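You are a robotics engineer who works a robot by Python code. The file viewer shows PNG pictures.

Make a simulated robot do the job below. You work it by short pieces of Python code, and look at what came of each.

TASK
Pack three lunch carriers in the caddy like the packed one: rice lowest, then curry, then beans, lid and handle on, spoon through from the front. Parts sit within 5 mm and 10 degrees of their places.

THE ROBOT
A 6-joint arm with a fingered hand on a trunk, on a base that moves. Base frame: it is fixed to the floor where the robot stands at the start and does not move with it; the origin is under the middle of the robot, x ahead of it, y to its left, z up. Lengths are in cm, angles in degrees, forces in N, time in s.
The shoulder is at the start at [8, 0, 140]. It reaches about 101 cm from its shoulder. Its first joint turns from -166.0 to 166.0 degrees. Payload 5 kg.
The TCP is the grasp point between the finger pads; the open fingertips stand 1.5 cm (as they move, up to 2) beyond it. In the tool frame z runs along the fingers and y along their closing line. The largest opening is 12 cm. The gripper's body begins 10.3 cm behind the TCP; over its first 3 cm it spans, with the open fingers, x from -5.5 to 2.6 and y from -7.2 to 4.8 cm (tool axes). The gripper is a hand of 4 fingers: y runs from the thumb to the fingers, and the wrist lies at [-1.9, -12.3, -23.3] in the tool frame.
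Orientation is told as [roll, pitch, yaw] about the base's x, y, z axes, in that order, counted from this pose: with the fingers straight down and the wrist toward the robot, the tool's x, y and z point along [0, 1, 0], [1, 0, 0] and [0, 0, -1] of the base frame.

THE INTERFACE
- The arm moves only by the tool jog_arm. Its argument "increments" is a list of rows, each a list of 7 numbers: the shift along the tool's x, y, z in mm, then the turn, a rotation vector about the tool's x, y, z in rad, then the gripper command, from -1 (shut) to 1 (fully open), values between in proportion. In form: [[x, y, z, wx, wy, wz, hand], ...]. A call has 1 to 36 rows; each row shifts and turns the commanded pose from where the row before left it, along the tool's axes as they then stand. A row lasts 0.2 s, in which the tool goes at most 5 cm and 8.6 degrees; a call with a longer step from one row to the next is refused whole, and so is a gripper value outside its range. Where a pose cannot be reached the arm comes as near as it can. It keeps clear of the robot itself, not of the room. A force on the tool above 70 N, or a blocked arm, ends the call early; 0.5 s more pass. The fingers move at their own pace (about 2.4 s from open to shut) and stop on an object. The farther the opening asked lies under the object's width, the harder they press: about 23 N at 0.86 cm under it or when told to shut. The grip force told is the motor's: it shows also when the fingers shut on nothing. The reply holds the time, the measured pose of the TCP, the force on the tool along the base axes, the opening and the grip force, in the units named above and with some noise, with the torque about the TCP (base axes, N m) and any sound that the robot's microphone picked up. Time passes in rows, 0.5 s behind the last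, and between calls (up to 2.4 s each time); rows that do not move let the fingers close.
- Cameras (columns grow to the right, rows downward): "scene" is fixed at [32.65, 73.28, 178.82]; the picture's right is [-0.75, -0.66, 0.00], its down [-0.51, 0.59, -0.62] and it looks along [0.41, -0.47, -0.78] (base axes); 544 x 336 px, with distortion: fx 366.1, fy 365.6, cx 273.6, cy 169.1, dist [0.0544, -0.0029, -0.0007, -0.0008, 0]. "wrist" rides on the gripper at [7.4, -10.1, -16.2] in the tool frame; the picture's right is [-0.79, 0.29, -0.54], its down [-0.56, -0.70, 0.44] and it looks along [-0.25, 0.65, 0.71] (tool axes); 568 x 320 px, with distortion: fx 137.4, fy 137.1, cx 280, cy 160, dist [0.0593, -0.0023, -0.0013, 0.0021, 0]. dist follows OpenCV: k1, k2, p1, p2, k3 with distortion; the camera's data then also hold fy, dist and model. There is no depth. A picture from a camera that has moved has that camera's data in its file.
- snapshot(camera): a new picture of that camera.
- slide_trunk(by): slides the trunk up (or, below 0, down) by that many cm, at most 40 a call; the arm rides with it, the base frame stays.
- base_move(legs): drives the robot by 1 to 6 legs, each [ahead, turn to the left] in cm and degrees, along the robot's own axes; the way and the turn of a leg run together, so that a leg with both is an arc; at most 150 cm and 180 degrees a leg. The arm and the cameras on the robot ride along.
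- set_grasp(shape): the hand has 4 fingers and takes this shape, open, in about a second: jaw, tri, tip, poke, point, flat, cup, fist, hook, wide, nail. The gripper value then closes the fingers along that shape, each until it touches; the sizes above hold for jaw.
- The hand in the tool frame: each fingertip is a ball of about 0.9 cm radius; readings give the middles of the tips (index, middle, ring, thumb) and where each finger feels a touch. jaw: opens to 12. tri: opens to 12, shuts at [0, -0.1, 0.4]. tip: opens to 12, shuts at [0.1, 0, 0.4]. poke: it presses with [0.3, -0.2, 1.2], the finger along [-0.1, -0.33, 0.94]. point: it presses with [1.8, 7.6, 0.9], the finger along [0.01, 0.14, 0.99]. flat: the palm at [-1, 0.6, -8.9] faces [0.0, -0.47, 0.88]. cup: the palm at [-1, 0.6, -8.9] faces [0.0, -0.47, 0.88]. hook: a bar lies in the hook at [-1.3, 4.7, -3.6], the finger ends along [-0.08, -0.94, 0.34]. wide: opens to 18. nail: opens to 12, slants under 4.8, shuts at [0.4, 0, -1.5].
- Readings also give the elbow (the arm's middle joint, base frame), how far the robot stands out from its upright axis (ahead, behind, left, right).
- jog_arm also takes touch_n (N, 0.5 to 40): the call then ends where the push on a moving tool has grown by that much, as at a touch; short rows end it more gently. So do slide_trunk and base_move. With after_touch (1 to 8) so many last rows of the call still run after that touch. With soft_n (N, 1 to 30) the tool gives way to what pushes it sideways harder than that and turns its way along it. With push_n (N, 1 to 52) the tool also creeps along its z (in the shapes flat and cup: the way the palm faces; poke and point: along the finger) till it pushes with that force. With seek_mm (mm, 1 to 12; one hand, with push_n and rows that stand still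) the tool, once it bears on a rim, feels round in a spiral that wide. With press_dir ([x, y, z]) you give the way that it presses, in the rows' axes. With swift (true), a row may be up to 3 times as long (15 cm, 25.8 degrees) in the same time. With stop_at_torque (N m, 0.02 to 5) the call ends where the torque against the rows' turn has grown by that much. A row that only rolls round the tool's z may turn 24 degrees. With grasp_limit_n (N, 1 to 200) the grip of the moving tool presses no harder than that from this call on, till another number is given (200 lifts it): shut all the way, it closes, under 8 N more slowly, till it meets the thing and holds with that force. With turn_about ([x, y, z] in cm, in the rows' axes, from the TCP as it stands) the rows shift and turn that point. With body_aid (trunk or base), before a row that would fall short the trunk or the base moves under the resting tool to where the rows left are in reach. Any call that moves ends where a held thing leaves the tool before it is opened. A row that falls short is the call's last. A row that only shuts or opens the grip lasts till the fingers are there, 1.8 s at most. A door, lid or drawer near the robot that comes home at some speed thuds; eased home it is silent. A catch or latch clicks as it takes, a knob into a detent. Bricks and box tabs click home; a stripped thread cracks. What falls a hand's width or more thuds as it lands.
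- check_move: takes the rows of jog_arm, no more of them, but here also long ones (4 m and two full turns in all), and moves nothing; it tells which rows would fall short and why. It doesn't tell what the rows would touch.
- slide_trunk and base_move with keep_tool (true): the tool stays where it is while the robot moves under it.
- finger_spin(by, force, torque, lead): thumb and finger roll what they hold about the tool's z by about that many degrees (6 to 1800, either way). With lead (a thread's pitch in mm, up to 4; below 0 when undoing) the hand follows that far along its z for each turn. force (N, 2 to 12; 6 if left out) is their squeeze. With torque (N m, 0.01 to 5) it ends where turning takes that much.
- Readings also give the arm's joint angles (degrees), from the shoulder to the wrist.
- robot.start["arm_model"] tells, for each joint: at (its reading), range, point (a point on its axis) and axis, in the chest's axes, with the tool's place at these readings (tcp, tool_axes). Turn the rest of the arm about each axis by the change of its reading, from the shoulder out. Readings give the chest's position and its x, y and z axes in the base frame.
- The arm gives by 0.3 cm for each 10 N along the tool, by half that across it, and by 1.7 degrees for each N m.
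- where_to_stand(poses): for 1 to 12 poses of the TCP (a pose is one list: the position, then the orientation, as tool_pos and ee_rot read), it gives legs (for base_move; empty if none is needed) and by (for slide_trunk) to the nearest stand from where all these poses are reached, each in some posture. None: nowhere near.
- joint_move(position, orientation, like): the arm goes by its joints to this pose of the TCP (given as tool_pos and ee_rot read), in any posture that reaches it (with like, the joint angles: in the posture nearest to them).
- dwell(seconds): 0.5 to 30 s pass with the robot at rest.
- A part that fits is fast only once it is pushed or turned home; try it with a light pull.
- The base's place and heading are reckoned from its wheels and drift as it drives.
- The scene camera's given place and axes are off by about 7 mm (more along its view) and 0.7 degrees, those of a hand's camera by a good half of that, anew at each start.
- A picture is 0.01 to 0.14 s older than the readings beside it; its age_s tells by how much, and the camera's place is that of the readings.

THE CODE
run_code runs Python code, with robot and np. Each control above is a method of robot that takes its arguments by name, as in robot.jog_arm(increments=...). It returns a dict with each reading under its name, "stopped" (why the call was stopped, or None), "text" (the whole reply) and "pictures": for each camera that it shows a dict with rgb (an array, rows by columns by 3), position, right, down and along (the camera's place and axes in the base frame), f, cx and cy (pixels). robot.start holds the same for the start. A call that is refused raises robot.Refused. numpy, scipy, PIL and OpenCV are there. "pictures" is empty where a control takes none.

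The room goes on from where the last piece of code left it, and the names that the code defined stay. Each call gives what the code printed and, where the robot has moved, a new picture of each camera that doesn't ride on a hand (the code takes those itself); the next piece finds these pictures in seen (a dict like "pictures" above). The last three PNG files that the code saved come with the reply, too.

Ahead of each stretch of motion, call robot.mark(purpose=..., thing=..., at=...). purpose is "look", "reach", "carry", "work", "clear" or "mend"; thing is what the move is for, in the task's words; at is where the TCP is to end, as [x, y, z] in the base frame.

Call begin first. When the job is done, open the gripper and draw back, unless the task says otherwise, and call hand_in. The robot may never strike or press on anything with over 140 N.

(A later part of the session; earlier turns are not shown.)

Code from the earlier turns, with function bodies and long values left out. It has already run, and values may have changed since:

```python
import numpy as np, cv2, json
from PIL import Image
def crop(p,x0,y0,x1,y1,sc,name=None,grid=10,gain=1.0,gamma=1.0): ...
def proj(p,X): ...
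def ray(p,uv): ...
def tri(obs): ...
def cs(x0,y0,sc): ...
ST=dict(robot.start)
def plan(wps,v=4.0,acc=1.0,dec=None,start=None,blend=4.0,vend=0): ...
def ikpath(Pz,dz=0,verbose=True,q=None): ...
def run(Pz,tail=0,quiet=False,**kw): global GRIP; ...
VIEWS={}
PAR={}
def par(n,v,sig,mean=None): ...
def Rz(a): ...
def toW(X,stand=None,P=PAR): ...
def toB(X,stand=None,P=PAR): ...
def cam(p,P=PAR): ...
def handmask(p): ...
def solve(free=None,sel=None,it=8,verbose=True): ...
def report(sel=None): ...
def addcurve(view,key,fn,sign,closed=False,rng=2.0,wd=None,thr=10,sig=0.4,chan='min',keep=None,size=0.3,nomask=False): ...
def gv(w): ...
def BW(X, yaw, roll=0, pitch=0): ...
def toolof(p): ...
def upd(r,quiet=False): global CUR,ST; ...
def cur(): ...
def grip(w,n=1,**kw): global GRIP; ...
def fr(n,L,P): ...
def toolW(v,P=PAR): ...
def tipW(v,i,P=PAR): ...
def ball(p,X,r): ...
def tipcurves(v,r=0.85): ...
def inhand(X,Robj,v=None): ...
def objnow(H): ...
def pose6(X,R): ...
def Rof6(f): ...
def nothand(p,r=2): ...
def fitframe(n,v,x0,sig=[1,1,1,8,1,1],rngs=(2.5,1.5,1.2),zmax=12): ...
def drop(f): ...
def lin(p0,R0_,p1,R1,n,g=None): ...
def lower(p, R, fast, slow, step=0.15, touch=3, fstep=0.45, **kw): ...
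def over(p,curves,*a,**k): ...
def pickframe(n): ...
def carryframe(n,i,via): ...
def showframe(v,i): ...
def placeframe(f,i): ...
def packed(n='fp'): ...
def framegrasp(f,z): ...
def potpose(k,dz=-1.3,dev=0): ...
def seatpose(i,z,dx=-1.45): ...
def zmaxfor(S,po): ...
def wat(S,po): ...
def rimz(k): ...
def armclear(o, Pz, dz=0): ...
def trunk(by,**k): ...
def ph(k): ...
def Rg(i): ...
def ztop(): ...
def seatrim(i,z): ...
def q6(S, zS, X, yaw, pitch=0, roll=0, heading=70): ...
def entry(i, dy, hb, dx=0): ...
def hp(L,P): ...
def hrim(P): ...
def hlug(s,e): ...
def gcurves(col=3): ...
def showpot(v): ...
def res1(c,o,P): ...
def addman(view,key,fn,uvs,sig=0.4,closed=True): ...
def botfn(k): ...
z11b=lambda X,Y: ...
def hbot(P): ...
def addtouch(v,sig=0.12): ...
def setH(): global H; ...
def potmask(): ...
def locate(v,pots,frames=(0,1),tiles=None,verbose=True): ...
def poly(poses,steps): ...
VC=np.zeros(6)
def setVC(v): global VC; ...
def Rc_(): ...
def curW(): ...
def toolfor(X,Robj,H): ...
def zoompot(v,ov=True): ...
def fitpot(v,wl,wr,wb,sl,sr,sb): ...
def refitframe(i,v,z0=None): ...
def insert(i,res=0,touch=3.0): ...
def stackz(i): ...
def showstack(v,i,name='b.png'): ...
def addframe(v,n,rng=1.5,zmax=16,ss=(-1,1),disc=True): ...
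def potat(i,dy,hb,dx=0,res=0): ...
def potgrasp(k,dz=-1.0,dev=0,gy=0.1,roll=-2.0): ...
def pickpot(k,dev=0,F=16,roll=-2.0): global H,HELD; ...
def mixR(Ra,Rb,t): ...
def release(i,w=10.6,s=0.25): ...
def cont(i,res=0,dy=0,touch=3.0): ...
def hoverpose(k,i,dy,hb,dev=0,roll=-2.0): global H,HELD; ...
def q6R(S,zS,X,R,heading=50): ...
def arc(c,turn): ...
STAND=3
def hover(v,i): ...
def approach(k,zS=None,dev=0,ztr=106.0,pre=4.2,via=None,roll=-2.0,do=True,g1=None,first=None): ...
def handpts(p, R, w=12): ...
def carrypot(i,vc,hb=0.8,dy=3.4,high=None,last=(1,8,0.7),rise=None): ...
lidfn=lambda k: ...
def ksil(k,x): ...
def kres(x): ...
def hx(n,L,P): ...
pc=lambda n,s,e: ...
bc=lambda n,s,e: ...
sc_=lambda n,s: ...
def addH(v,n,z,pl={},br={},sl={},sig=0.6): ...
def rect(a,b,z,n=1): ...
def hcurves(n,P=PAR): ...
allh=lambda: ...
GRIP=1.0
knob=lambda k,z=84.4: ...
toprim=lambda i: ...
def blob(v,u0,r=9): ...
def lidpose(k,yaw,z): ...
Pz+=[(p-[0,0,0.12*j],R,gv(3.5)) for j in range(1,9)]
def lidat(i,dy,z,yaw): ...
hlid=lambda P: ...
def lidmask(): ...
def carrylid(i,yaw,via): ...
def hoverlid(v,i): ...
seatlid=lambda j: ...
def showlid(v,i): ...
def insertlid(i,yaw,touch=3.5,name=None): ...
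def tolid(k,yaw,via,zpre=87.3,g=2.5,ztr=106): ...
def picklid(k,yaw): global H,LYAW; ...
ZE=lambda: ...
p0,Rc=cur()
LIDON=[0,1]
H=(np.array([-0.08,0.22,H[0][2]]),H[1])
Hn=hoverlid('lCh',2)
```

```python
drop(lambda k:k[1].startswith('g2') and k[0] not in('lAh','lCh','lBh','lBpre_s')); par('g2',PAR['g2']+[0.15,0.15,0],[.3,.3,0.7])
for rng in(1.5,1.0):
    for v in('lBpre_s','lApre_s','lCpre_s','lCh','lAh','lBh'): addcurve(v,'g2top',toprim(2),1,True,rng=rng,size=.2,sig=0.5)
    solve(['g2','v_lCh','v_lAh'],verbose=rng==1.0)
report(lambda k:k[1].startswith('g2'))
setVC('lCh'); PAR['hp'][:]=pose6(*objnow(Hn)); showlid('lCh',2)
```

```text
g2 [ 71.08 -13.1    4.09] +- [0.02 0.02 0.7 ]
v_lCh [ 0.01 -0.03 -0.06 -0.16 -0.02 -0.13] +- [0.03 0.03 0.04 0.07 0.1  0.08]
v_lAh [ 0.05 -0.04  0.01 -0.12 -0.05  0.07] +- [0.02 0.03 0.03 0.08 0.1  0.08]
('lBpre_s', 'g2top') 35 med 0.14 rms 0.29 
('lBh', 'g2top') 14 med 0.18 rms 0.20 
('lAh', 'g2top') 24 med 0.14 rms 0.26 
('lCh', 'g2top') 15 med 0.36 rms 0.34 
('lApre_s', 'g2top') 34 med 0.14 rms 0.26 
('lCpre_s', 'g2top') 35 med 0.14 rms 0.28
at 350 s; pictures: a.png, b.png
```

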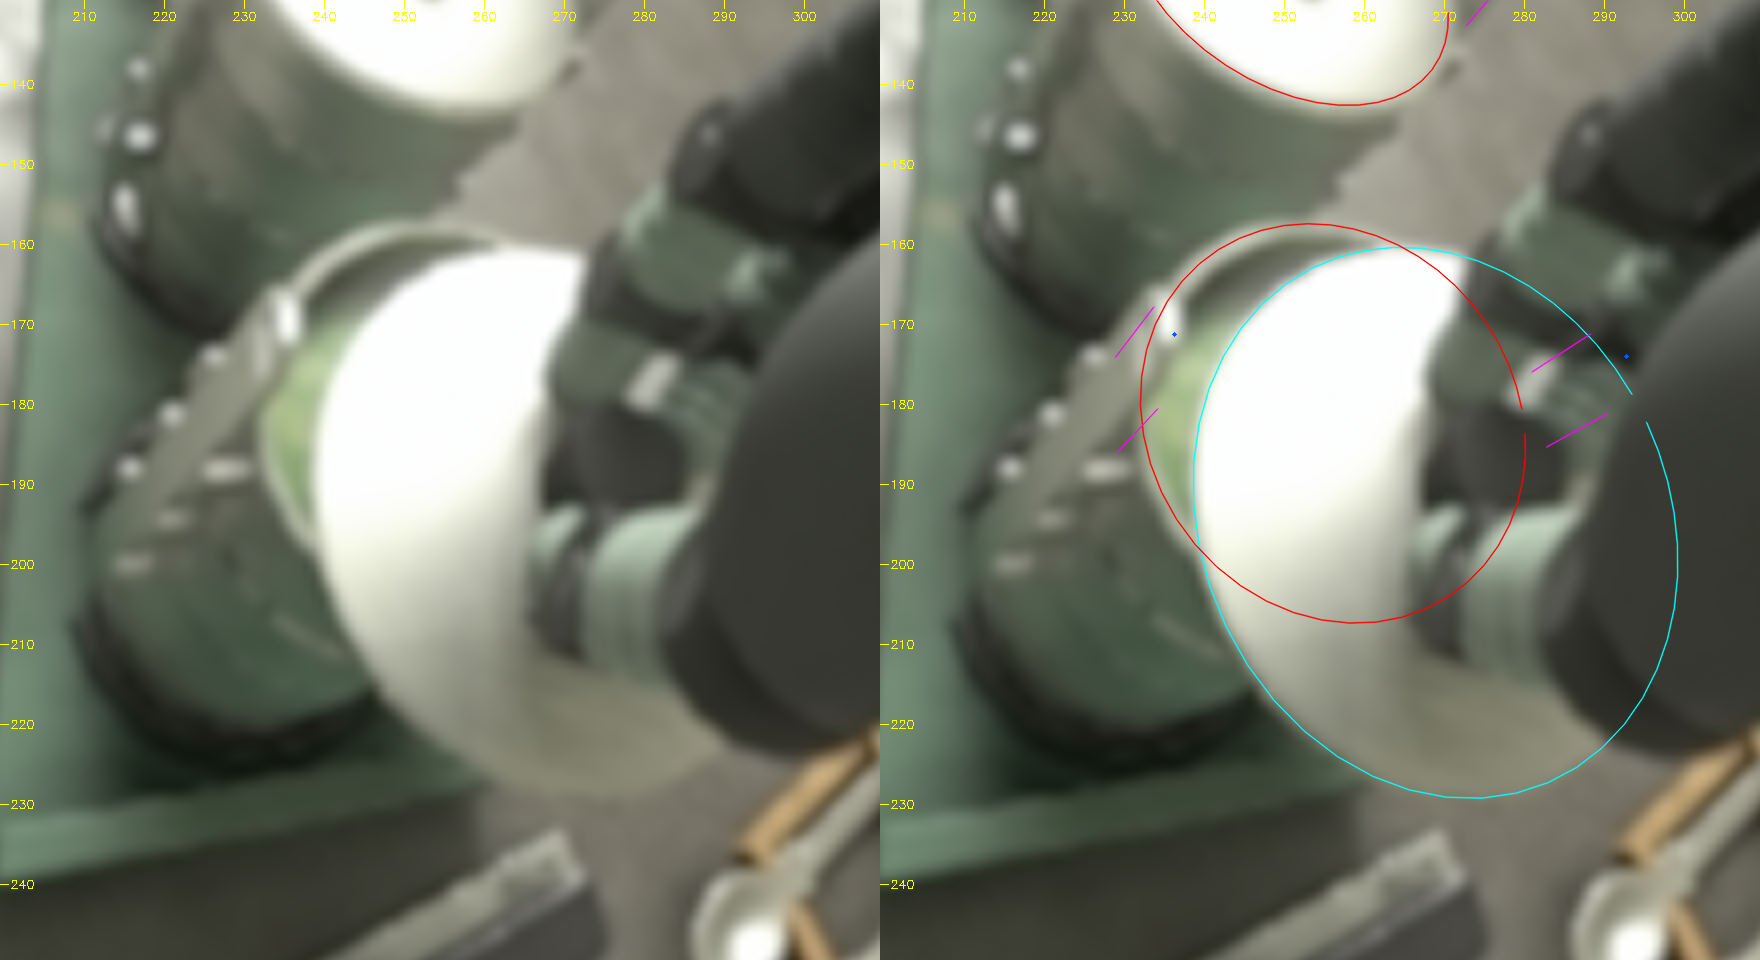

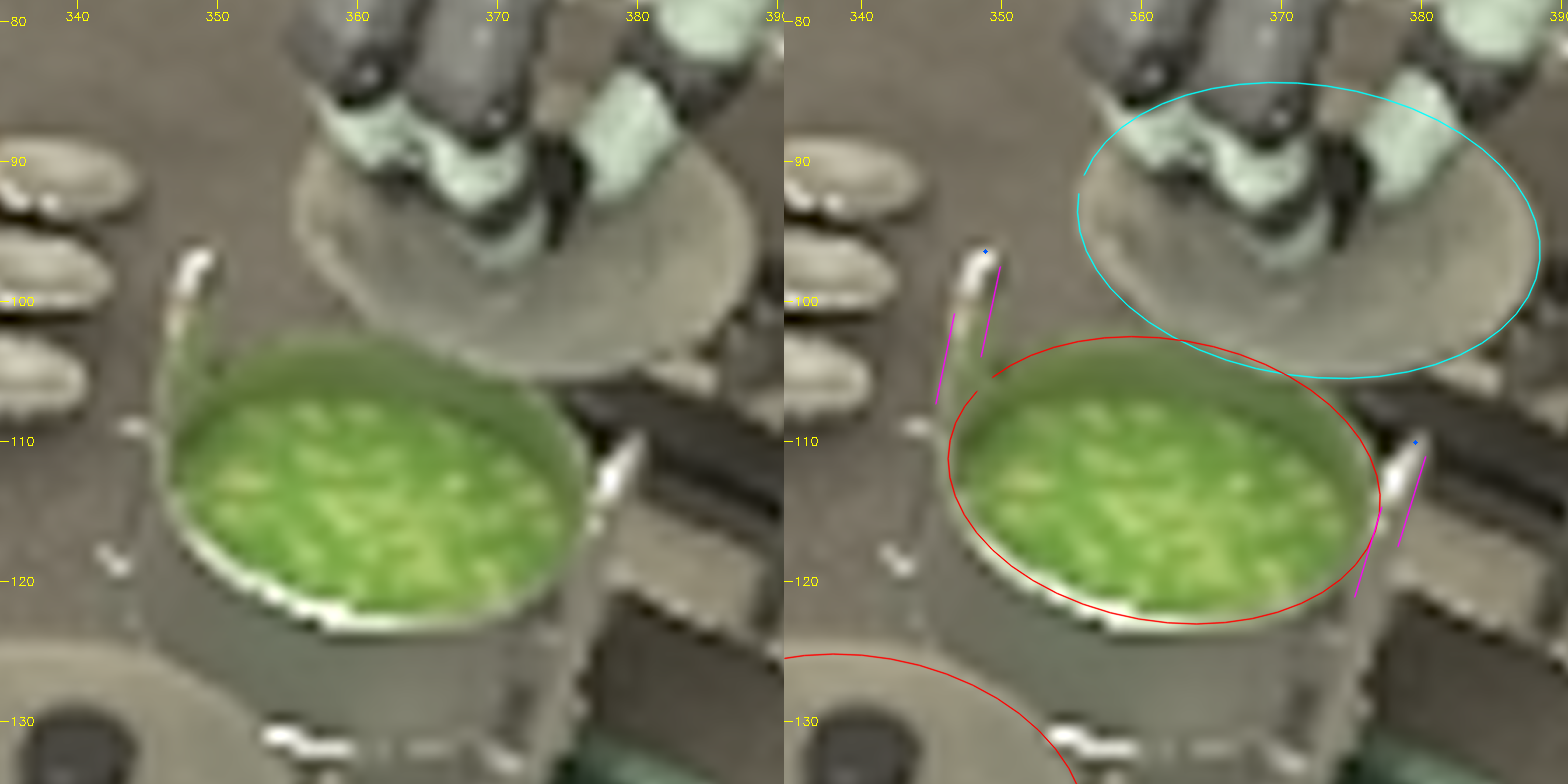

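```python
H=(np.array([0.02,0.16,1.52]),H[1]); insertlid(2,62,name='lCdn')
```

```text
rows 23 ikerr 0.00 qmin [ 25. -11.   0. 121.  28. -97. -48.] qmax [ 32.  -9.   0. 130.  31. -85. -45.] dq 1.0 elbow zmin [ 36. -32. 115.]
t 354.6 pos [ 71.73 -14.56 100.48] rot [-0.01  0.03 61.84] F [0.9, 0.1, 1.6] M [-0.04, 0.01, -0.01] w 1.68 11.6 q [25.5, -11.1, 0.0, 122.0, 28.1, -86.2, -46.8] chest [32.53, -36.5, 155.87] STOP stopped in row 21: the force on the tool changed by as much as was asked; the commanded pose now lies on the row's line, as far along as the tool got
    {'touch': [[0.71, 1.14, 0.39], [-0.76, 1.09, 0.34], None, [0.08, -1.37, 0.56]], 'stopped in row 21': "the force on the tool changed by as much as was asked; the commanded pose now lies on the row's line, as far along as the tool got"}
edge at [ 71.06 -13.29  98.9 ] want [ 71.08 -13.1 ] 98.87545208975956 [[1.26, 1.52, 0.37], [-1.16, 1.6, 0.44], [-3.25, -0.44, -7.82], [-0.08, -1.88, 0.29]]
at 355 s; pictures: scene, a.png, b.png
```

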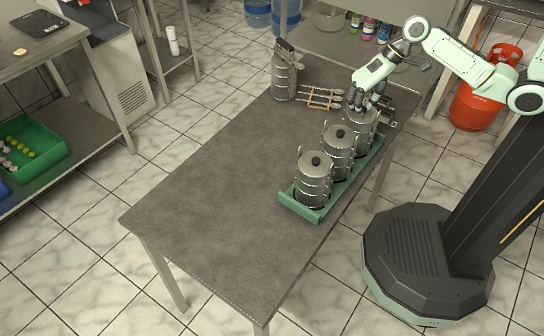

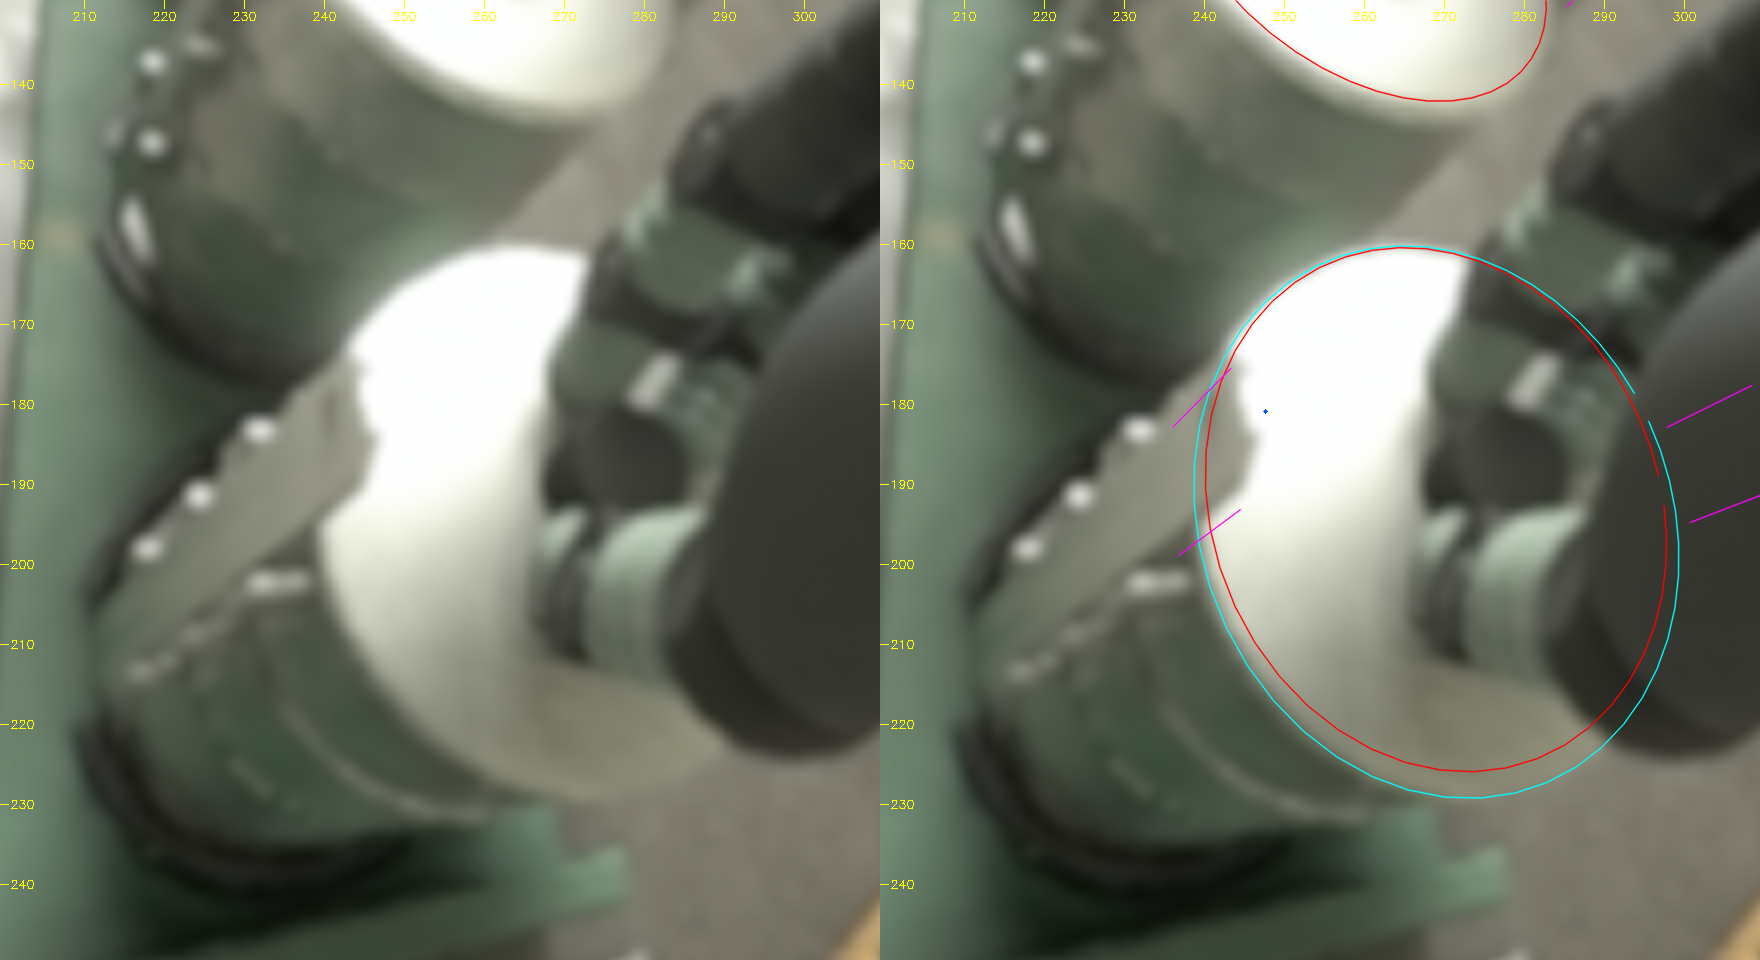

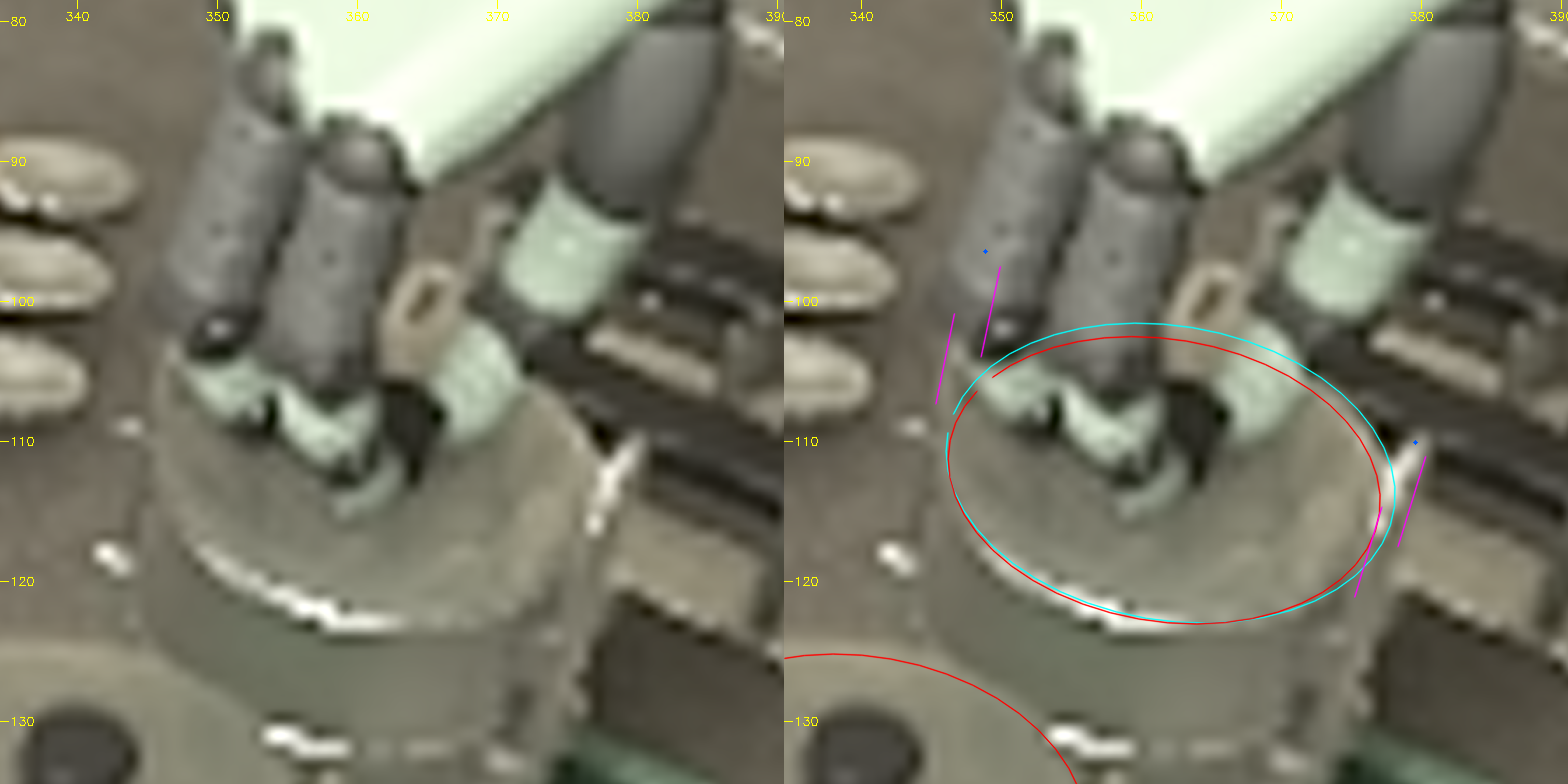

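```python
for v in('lCpre','lCg'): VIEWS[v]['mask']=handmask(None)|lidmask()
over(cam('lCpre'),allh(),(110,5,300,175),9,'a.png')
over(cam('lCg'),allh(),(170,40,300,165),12,'b.png')
crop(cam('lCpre'),300,0,390,70,16,'c.png',gamma=0.8)
```

```text
at 355 s; pictures: a.png, b.png, c.png
```

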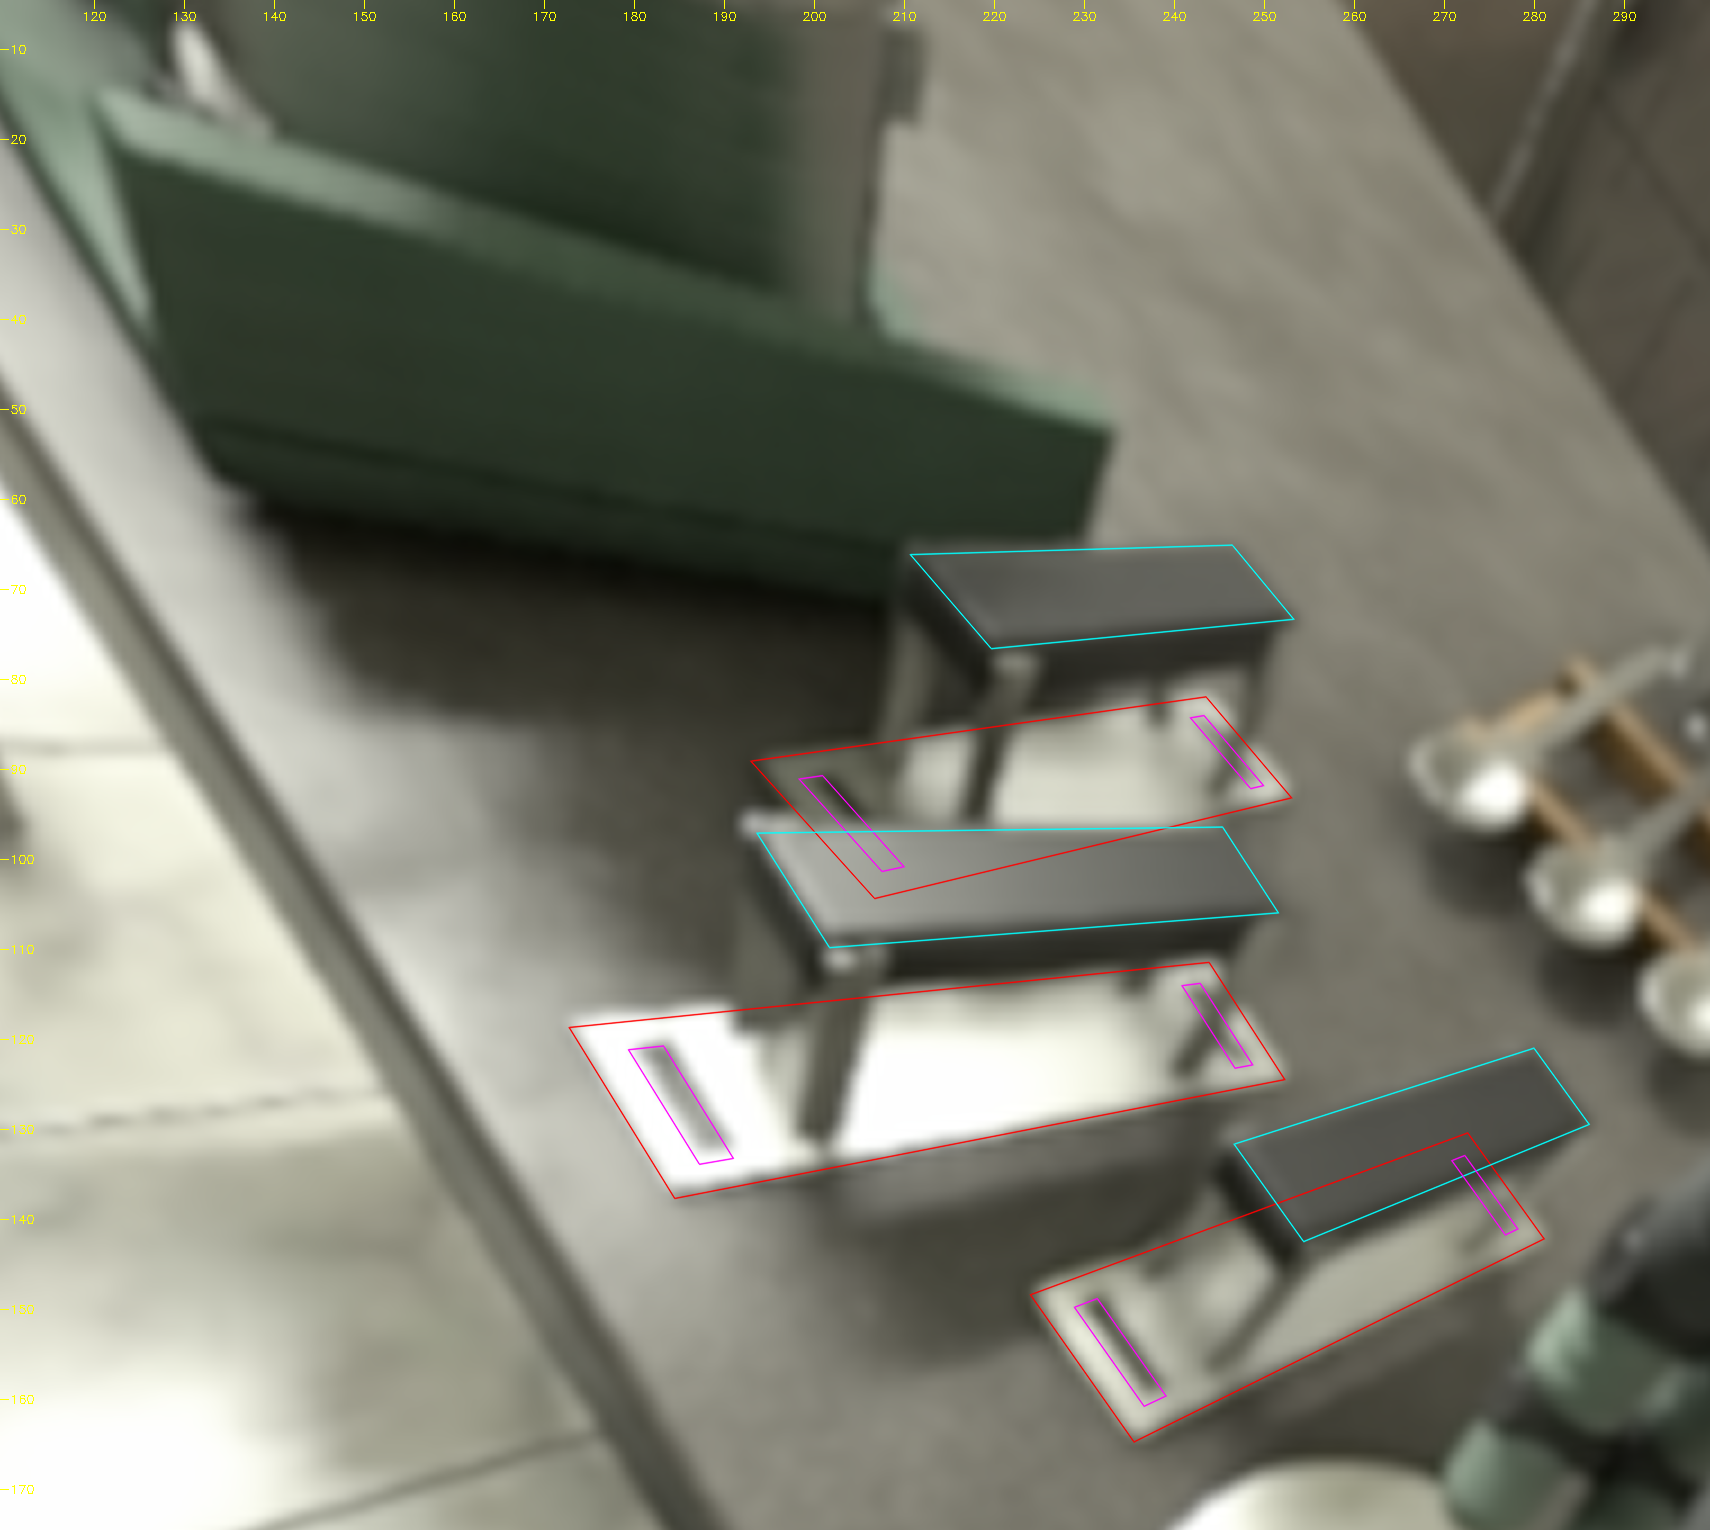

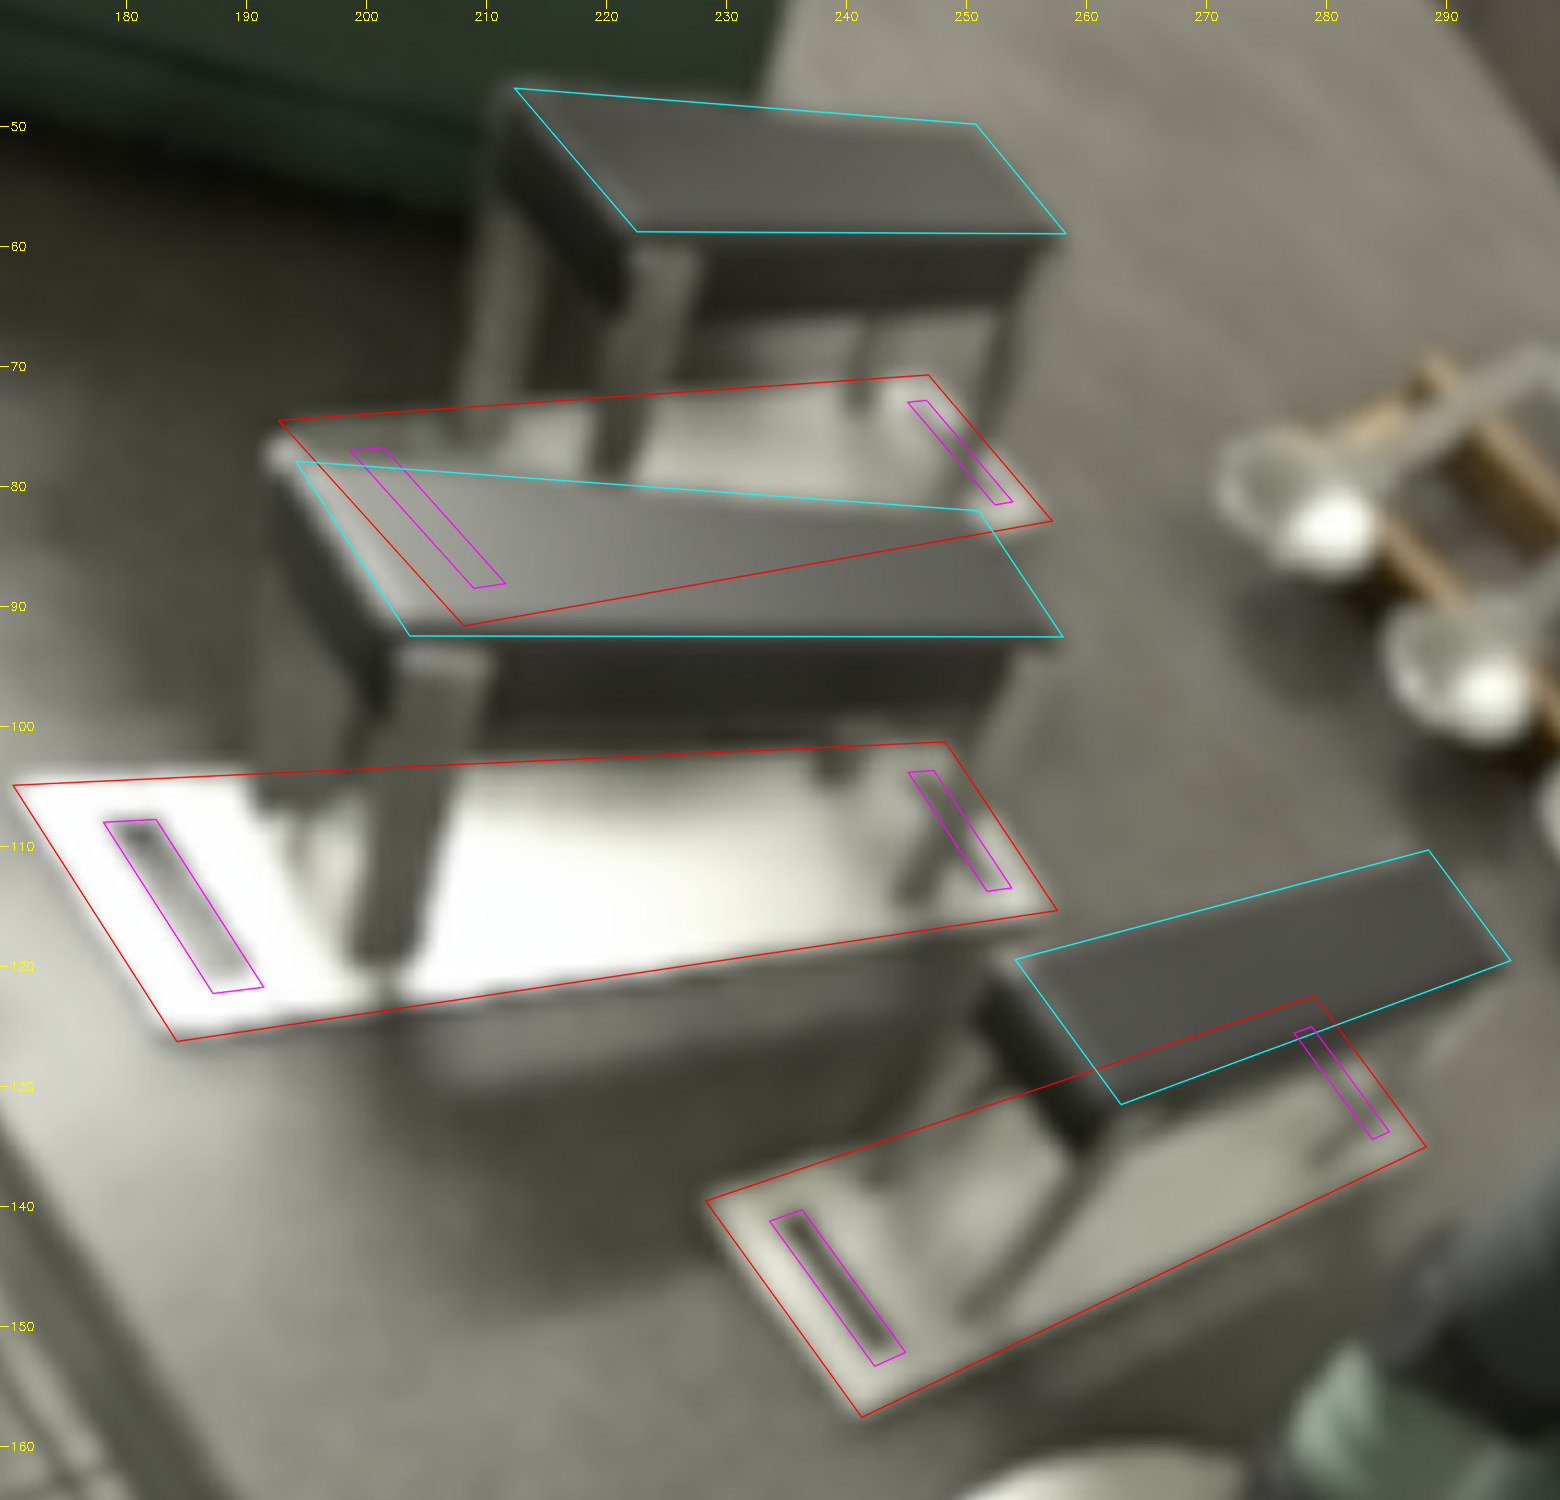

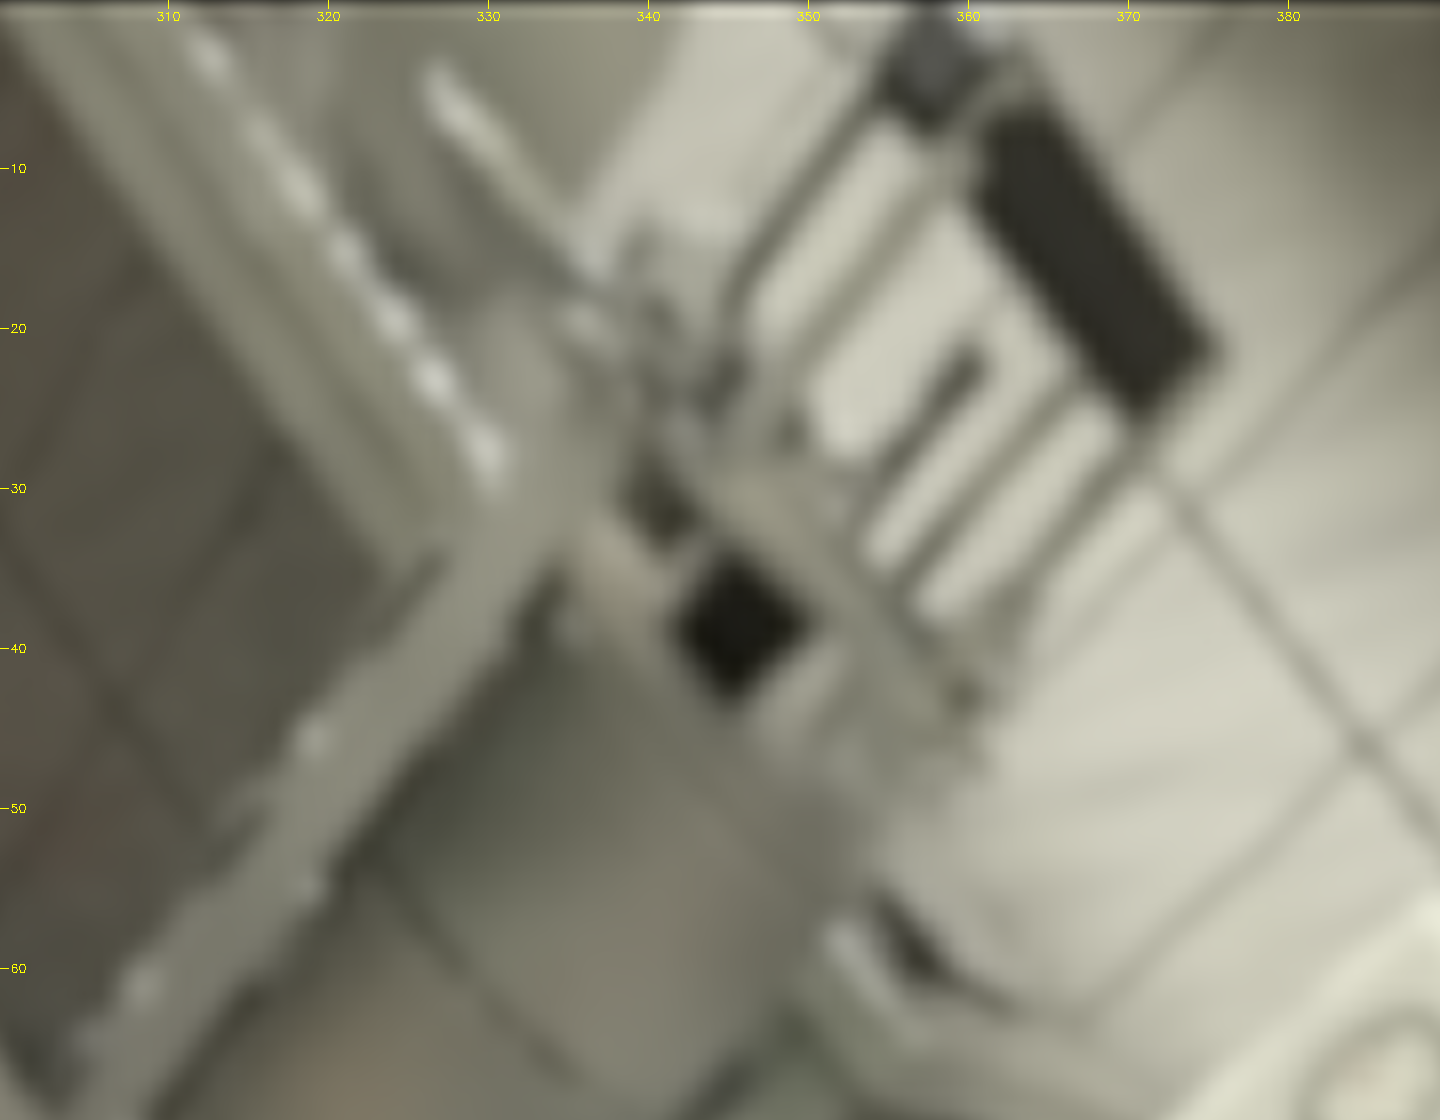

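```python
za=cs(110,5,9); zb=cs(180,235,10)
for a,b in(((112,140),(45,122)),((1113,432),(848,205))): print(tri([(cam('lCpre'),za(*a)),(cam('b1dn'),zb(*b))]))
zc=cs(170,40,12); c=cam('lCg')
# bar's lower edge on the side facing the camera (hB)
for q in((520,746),(900,722)):
    d=np.ravel(ray(c,zc(*q))) if np.ndim(ray(c,zc(*q)))<2 else np.ravel(ray(c,zc(*q)))
    n=Rz(PAR['hB'][2])@[0,1,0]; p_=hx('hB',[0,-1.1,0],PAR)[0]; t=(p_-c['position'])@n/(d@n); print('bar bottom',c['position']+t*d)
def hedge(n,part,ax,s,lo=-0.85,hi=0.85):
    def f(P):
        d=P['hd']; a,b,z=(d[0],d[1],d[2]) if part=='p' else (d[3],d[4],d[5]); t=np.linspace(lo,hi,14 if ax==0 else 6)
        return hx(n,np.c_[t*a,np.full(len(t),s*b),np.full(len(t),z)] if ax==0 else np.c_[np.full(len(t),s*a),t*b,np.full(len(t),z)],P)
    return f
def slotline(n,s): return lambda P: hx(n,np.c_[np.full(6,s*P['hd'][6]),np.linspace(-.8,.8,6),np.full(6,P['hd'][2]-0.03)],P)
```

```text
(array([ 63.95, -21.6 ,  87.09]), [array([-0.6, -0.2]), array([0.3, 0.1])])
(array([ 78.79, -20.49,  86.86]), [array([ 0., -0.]), array([-0., -0.])])
bar bottom [ 68.91 -34.41  85.74]
bar bottom [ 73.78 -33.95  85.86]
at 355 s; pictures: none, as the robot has not moved
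```

```python
PITCH=-3; ZB=86.48
def hpose(k,dz=0):
    p,R=BW([0,0,0],90+PAR[k][2],roll=0,pitch=PITCH); Rw=Rz(PAR['T%d'%STAND][2])@R
    return toB(np.r_[PAR[k][:2],ZB+dz]-Rw@[0,-0.1,0.42])-VC[:3],R
def addhandle(v,n,rng,sig=0.5,bar=True,slots=(-1,1),ends=(-1,1),sides=(-1,1)):
    c=cam(v); d=PAR['hd']; poly=proj(c,hx(n,np.vstack([rect(d[3]+.1,d[4]+.3,d[5]),rect(d[3]+.1,d[4]+.3,d[5]-1.4)]),PAR)); hull=cv2.convexHull(poly.astype(np.float32))
    free=lambda X,U: np.array([cv2.pointPolygonTest(hull,(float(u[0]),float(u[1])),True)<-1.5 for u in U])
    for s in sides: addcurve(v,n+'ps%d'%s,hedge(n,'p',0,s,-0.95,0.95),0,rng=rng,chan='r',thr=12,sig=sig,keep=free)
    for s in ends: addcurve(v,n+'pe%d'%s,hedge(n,'p',1,s),0,rng=rng,chan='r',thr=12,sig=sig,keep=free)
    for s in slots: addcurve(v,n+'sl%d'%s,slotline(n,s),-1,rng=rng,chan='r',thr=8,sig=sig,keep=free,size=0.4)
def hview(k,v,name='a.png'):
    cv=sum([hcurves(n) for n in HANDLES],[]); bx=(205,135,315,245)
    Image.fromarray(np.hstack([crop(cam(v),*bx,8,gamma=.8),over(cam(v),cv,bx,8)])).save(name)
def tohandle(k,via,g=2.8,ztr=106,thing='lid',nudge=None):
    p0,Rc=cur(); robot.mark(purpose='clear',thing=thing,at=[round(p0[0],1),round(p0[1],1),ztr])
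    if nudge is None: run([(p0,Rc,GRIP),(p0,Rc,gv(g))],tail=1)
    else: run([(p0,Rc,GRIP),(p0+nudge,Rc,GRIP),(p0+nudge,Rc,gv(g))],tail=1); print(objnow(H)[0])
    setVC('lCpre'); p,R=hpose(k,3); p0,Rc=cur()
    robot.mark(purpose='reach',thing='handle',at=hpose(k)[0].round(1).tolist())
    Pz=plan([(np.r_[p0[:2],ztr+0.5],Rc,None,2),(np.r_[via,ztr],mixR(Rc,R,0.6),gv(3.4),5),(p+[0,0,6],R,None,4),(p,R,None)],v=4.0,acc=0.7,dec=0.6)
    o=ikpath(Pz); print(armclear(o,Pz)); assert o[:,7].max()<0.2
    return Pz
def handcloud(p,R,w=3.4):
    a=w/2+0.9; L=[]
    for x in(1.15,-1.15): L+=[[x,a,0.45,0.9],[x,a+1.5,-1.0,1.0],[x,a+2.5,-2.4,1.0],[x,a+2.4,-5,1.1],[x,3.8,-8,1.2]]
    L+=[[0,-a,0.4,1.0],[0,-a-1.5,-1.2,1.1],[0,-a-2.5,-3.5,1.2],[0,-5.5,-7,1.5],[-3.3,0,-6.5,1.5],[-3.6,3,-6.5,1.5],[7.9,-11.4,-17.6,2.2]]
    L+=[[x,y,z,1.2] for x in(-4.3,1.4) for y,z in((3.6,-10),(0,-13),(-5,-15),(-6,-10.5))]
    L=np.array(L); return toW(p+L[:,:3]@R.T),L[:,3]
def clearance(Pz,w=3.4,HON=()):
    out=[]
    for p,R,g in Pz:
        X,r=handcloud(p,R,w); best=99
        for i in range(3):
            Lc=(X-np.r_[PAR['g%d'%i][:2],0])@Rg(i); rad=np.hypot(Lc[:,0],Lc[:,1])
            d=np.hypot(np.maximum(rad-5.1,0),np.maximum(Lc[:,2]-99.2,0))
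            box=lambda c,h: np.linalg.norm(np.maximum(np.abs(Lc-c)-h,0),axis=1)
            for s in(-1,1): d=np.minimum(d,box([s*5.41,0,93],[0.5,1.3,9.7]))
            if i in HON: d=np.minimum(d,box([0,0,103],[4.2,1.4,2.7]))
            best=min(best,(d-r).min())
        out.append(best)
    return np.round(out,1)
HANDLES=['hA','hB','hC']; LIDON=[0,1,2]
Pz=tohandle('hA',[76,-26],nudge=np.array([0,0.08,-0.02])); print(clearance(Pz)); print(clearance([(*hpose('hA'),0)]))
```

```text
t 356.4 pos [ 71.73 -14.56 100.48] rot [-0.02 -0.06 61.85] F [-0.3, 0.4, -0.2] M [0.0, 0.01, -0.01] w 2.96 0.0 q [25.5, -11.1, 0.0, 122.0, 28.2, -86.2, -46.9] chest [32.54, -36.5, 155.88]  
    {'mean force': [-0.07, 0.08, 0.55], 'touch': [[1.0, 2.13, 1.52], None, None, None]}
[ 71.07 -13.29  98.9 ]
rows 16 ikerr 1.12 qmin [  25.  -11.    0.   81.   28. -115. -111.] qmax [ 46.  10.   0. 129.  43. -86. -43.] dq 9.0 elbow zmin [ 39. -32. 115.]
(np.float64(23.8), array([ 34., -31., 115.]))
Traceback (most recent call last):
  File "code126", line 43, in <module>
    Pz=tohandle('hA',[76,-26],nudge=np.array([0,0.08,-0.02])); print(clearance(Pz)); print(clearance([(*hpose('hA'),0)]))
  File "code126", line 21, in tohandle
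    o=ikpath(Pz); print(armclear(o,Pz)); assert o[:,7].max()<0.2
                                                ^^^^^^^^^^^^^^^^
AssertionError
at 356 s; pictures: scene
```

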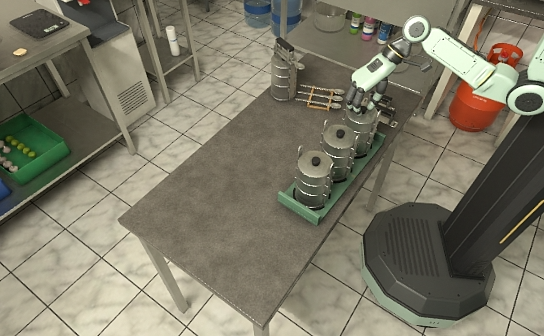

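```python
S3=toW(np.array(ST['chest position'])+8*np.array(ST['chest axes'][0]))[:2]; print(S3)
def qq(X,yaw,pitch=0,roll=0,zS=155.9,S=None):
    q,e=q6(S3 if S is None else S,zS,X,yaw,pitch,roll,36); return q
for k in HANDLES:
    for pitch,roll in((-3,0),(-3,-8),(-3,8),(-8,0)):
        print(k,pitch,roll,[(z,round(qq([*PAR[k][:2],z],90+PAR[k][2],pitch,roll)[5])) for z in(87,90,94,100,108)], 'q7',round(qq([*PAR[k][:2],87],90+PAR[k][2],pitch,roll)[6]))
for i in range(3): print(i,[(z,round(qq([*PAR['g%d'%i][:2],z],94,-3)[5])) for z in(105,109)])
for yaw in(94,80,65): print(yaw,[(y,round(qq([78,y,109],yaw,-3)[5])) for y in(-35,-28,-22,-16)])
```

```text
[ 38.27 -30.64]
hA -3 0 [(87, -103), (90, -107), (94, -112), (100, -120), (108, -129)] q7 -114
hA -3 -8 [(87, -99), (90, -103), (94, -108), (100, -116), (108, -125)] q7 -119
hA -3 8 [(87, -105), (90, -110), (94, -115), (100, -123), (108, -132)] q7 -110
hA -8 0 [(87, -104), (90, -108), (94, -113), (100, -120), (108, -129)] q7 -117
hB -3 0 [(87, -105), (90, -109), (94, -115), (100, -122), (108, -132)] q7 -115
hB -3 -8 [(87, -102), (90, -106), (94, -111), (100, -118), (108, -128)] q7 -120
hB -3 8 [(87, -108), (90, -113), (94, -118), (100, -126), (108, -135)] q7 -110
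hB -8 0 [(87, -107), (90, -111), (94, -116), (100, -123), (108, -132)] q7 -117
hC -3 0 [(87, -106), (90, -111), (94, -117), (100, -124), (108, -134)] q7 -123
hC -3 -8 [(87, -104), (90, -108), (94, -113), (100, -121), (108, -130)] q7 -128
hC -3 8 [(87, -108), (90, -113), (94, -119), (100, -127), (108, -137)] q7 -119
hC -8 0 [(87, -107), (90, -112), (94, -118), (100, -125), (108, -134)] q7 -125
0 [(105, -87), (109, -92)]
1 [(105, -97), (109, -103)]
2 [(105, -109), (109, -114)]
94 [(-35, -129), (-28, -125), (-22, -120), (-16, -115)]
80 [(-35, -123), (-28, -118), (-22, -113), (-16, -109)]
65 [(-35, -116), (-28, -111), (-22, -106), (-16, -101)]
at 356 s; pictures: none, as the robot has not moved
```

```python
crop(cam('lApre'),90,60,240,220,10,'a.png',gamma=1.6)
crop(cam('lAg'),80,50,250,220,9,'b.png',gamma=1.6)
crop(cam('b1dn'),270,250,400,320,13,'c.png')
```

```text
at 356 s; pictures: a.png, b.png, c.png
```

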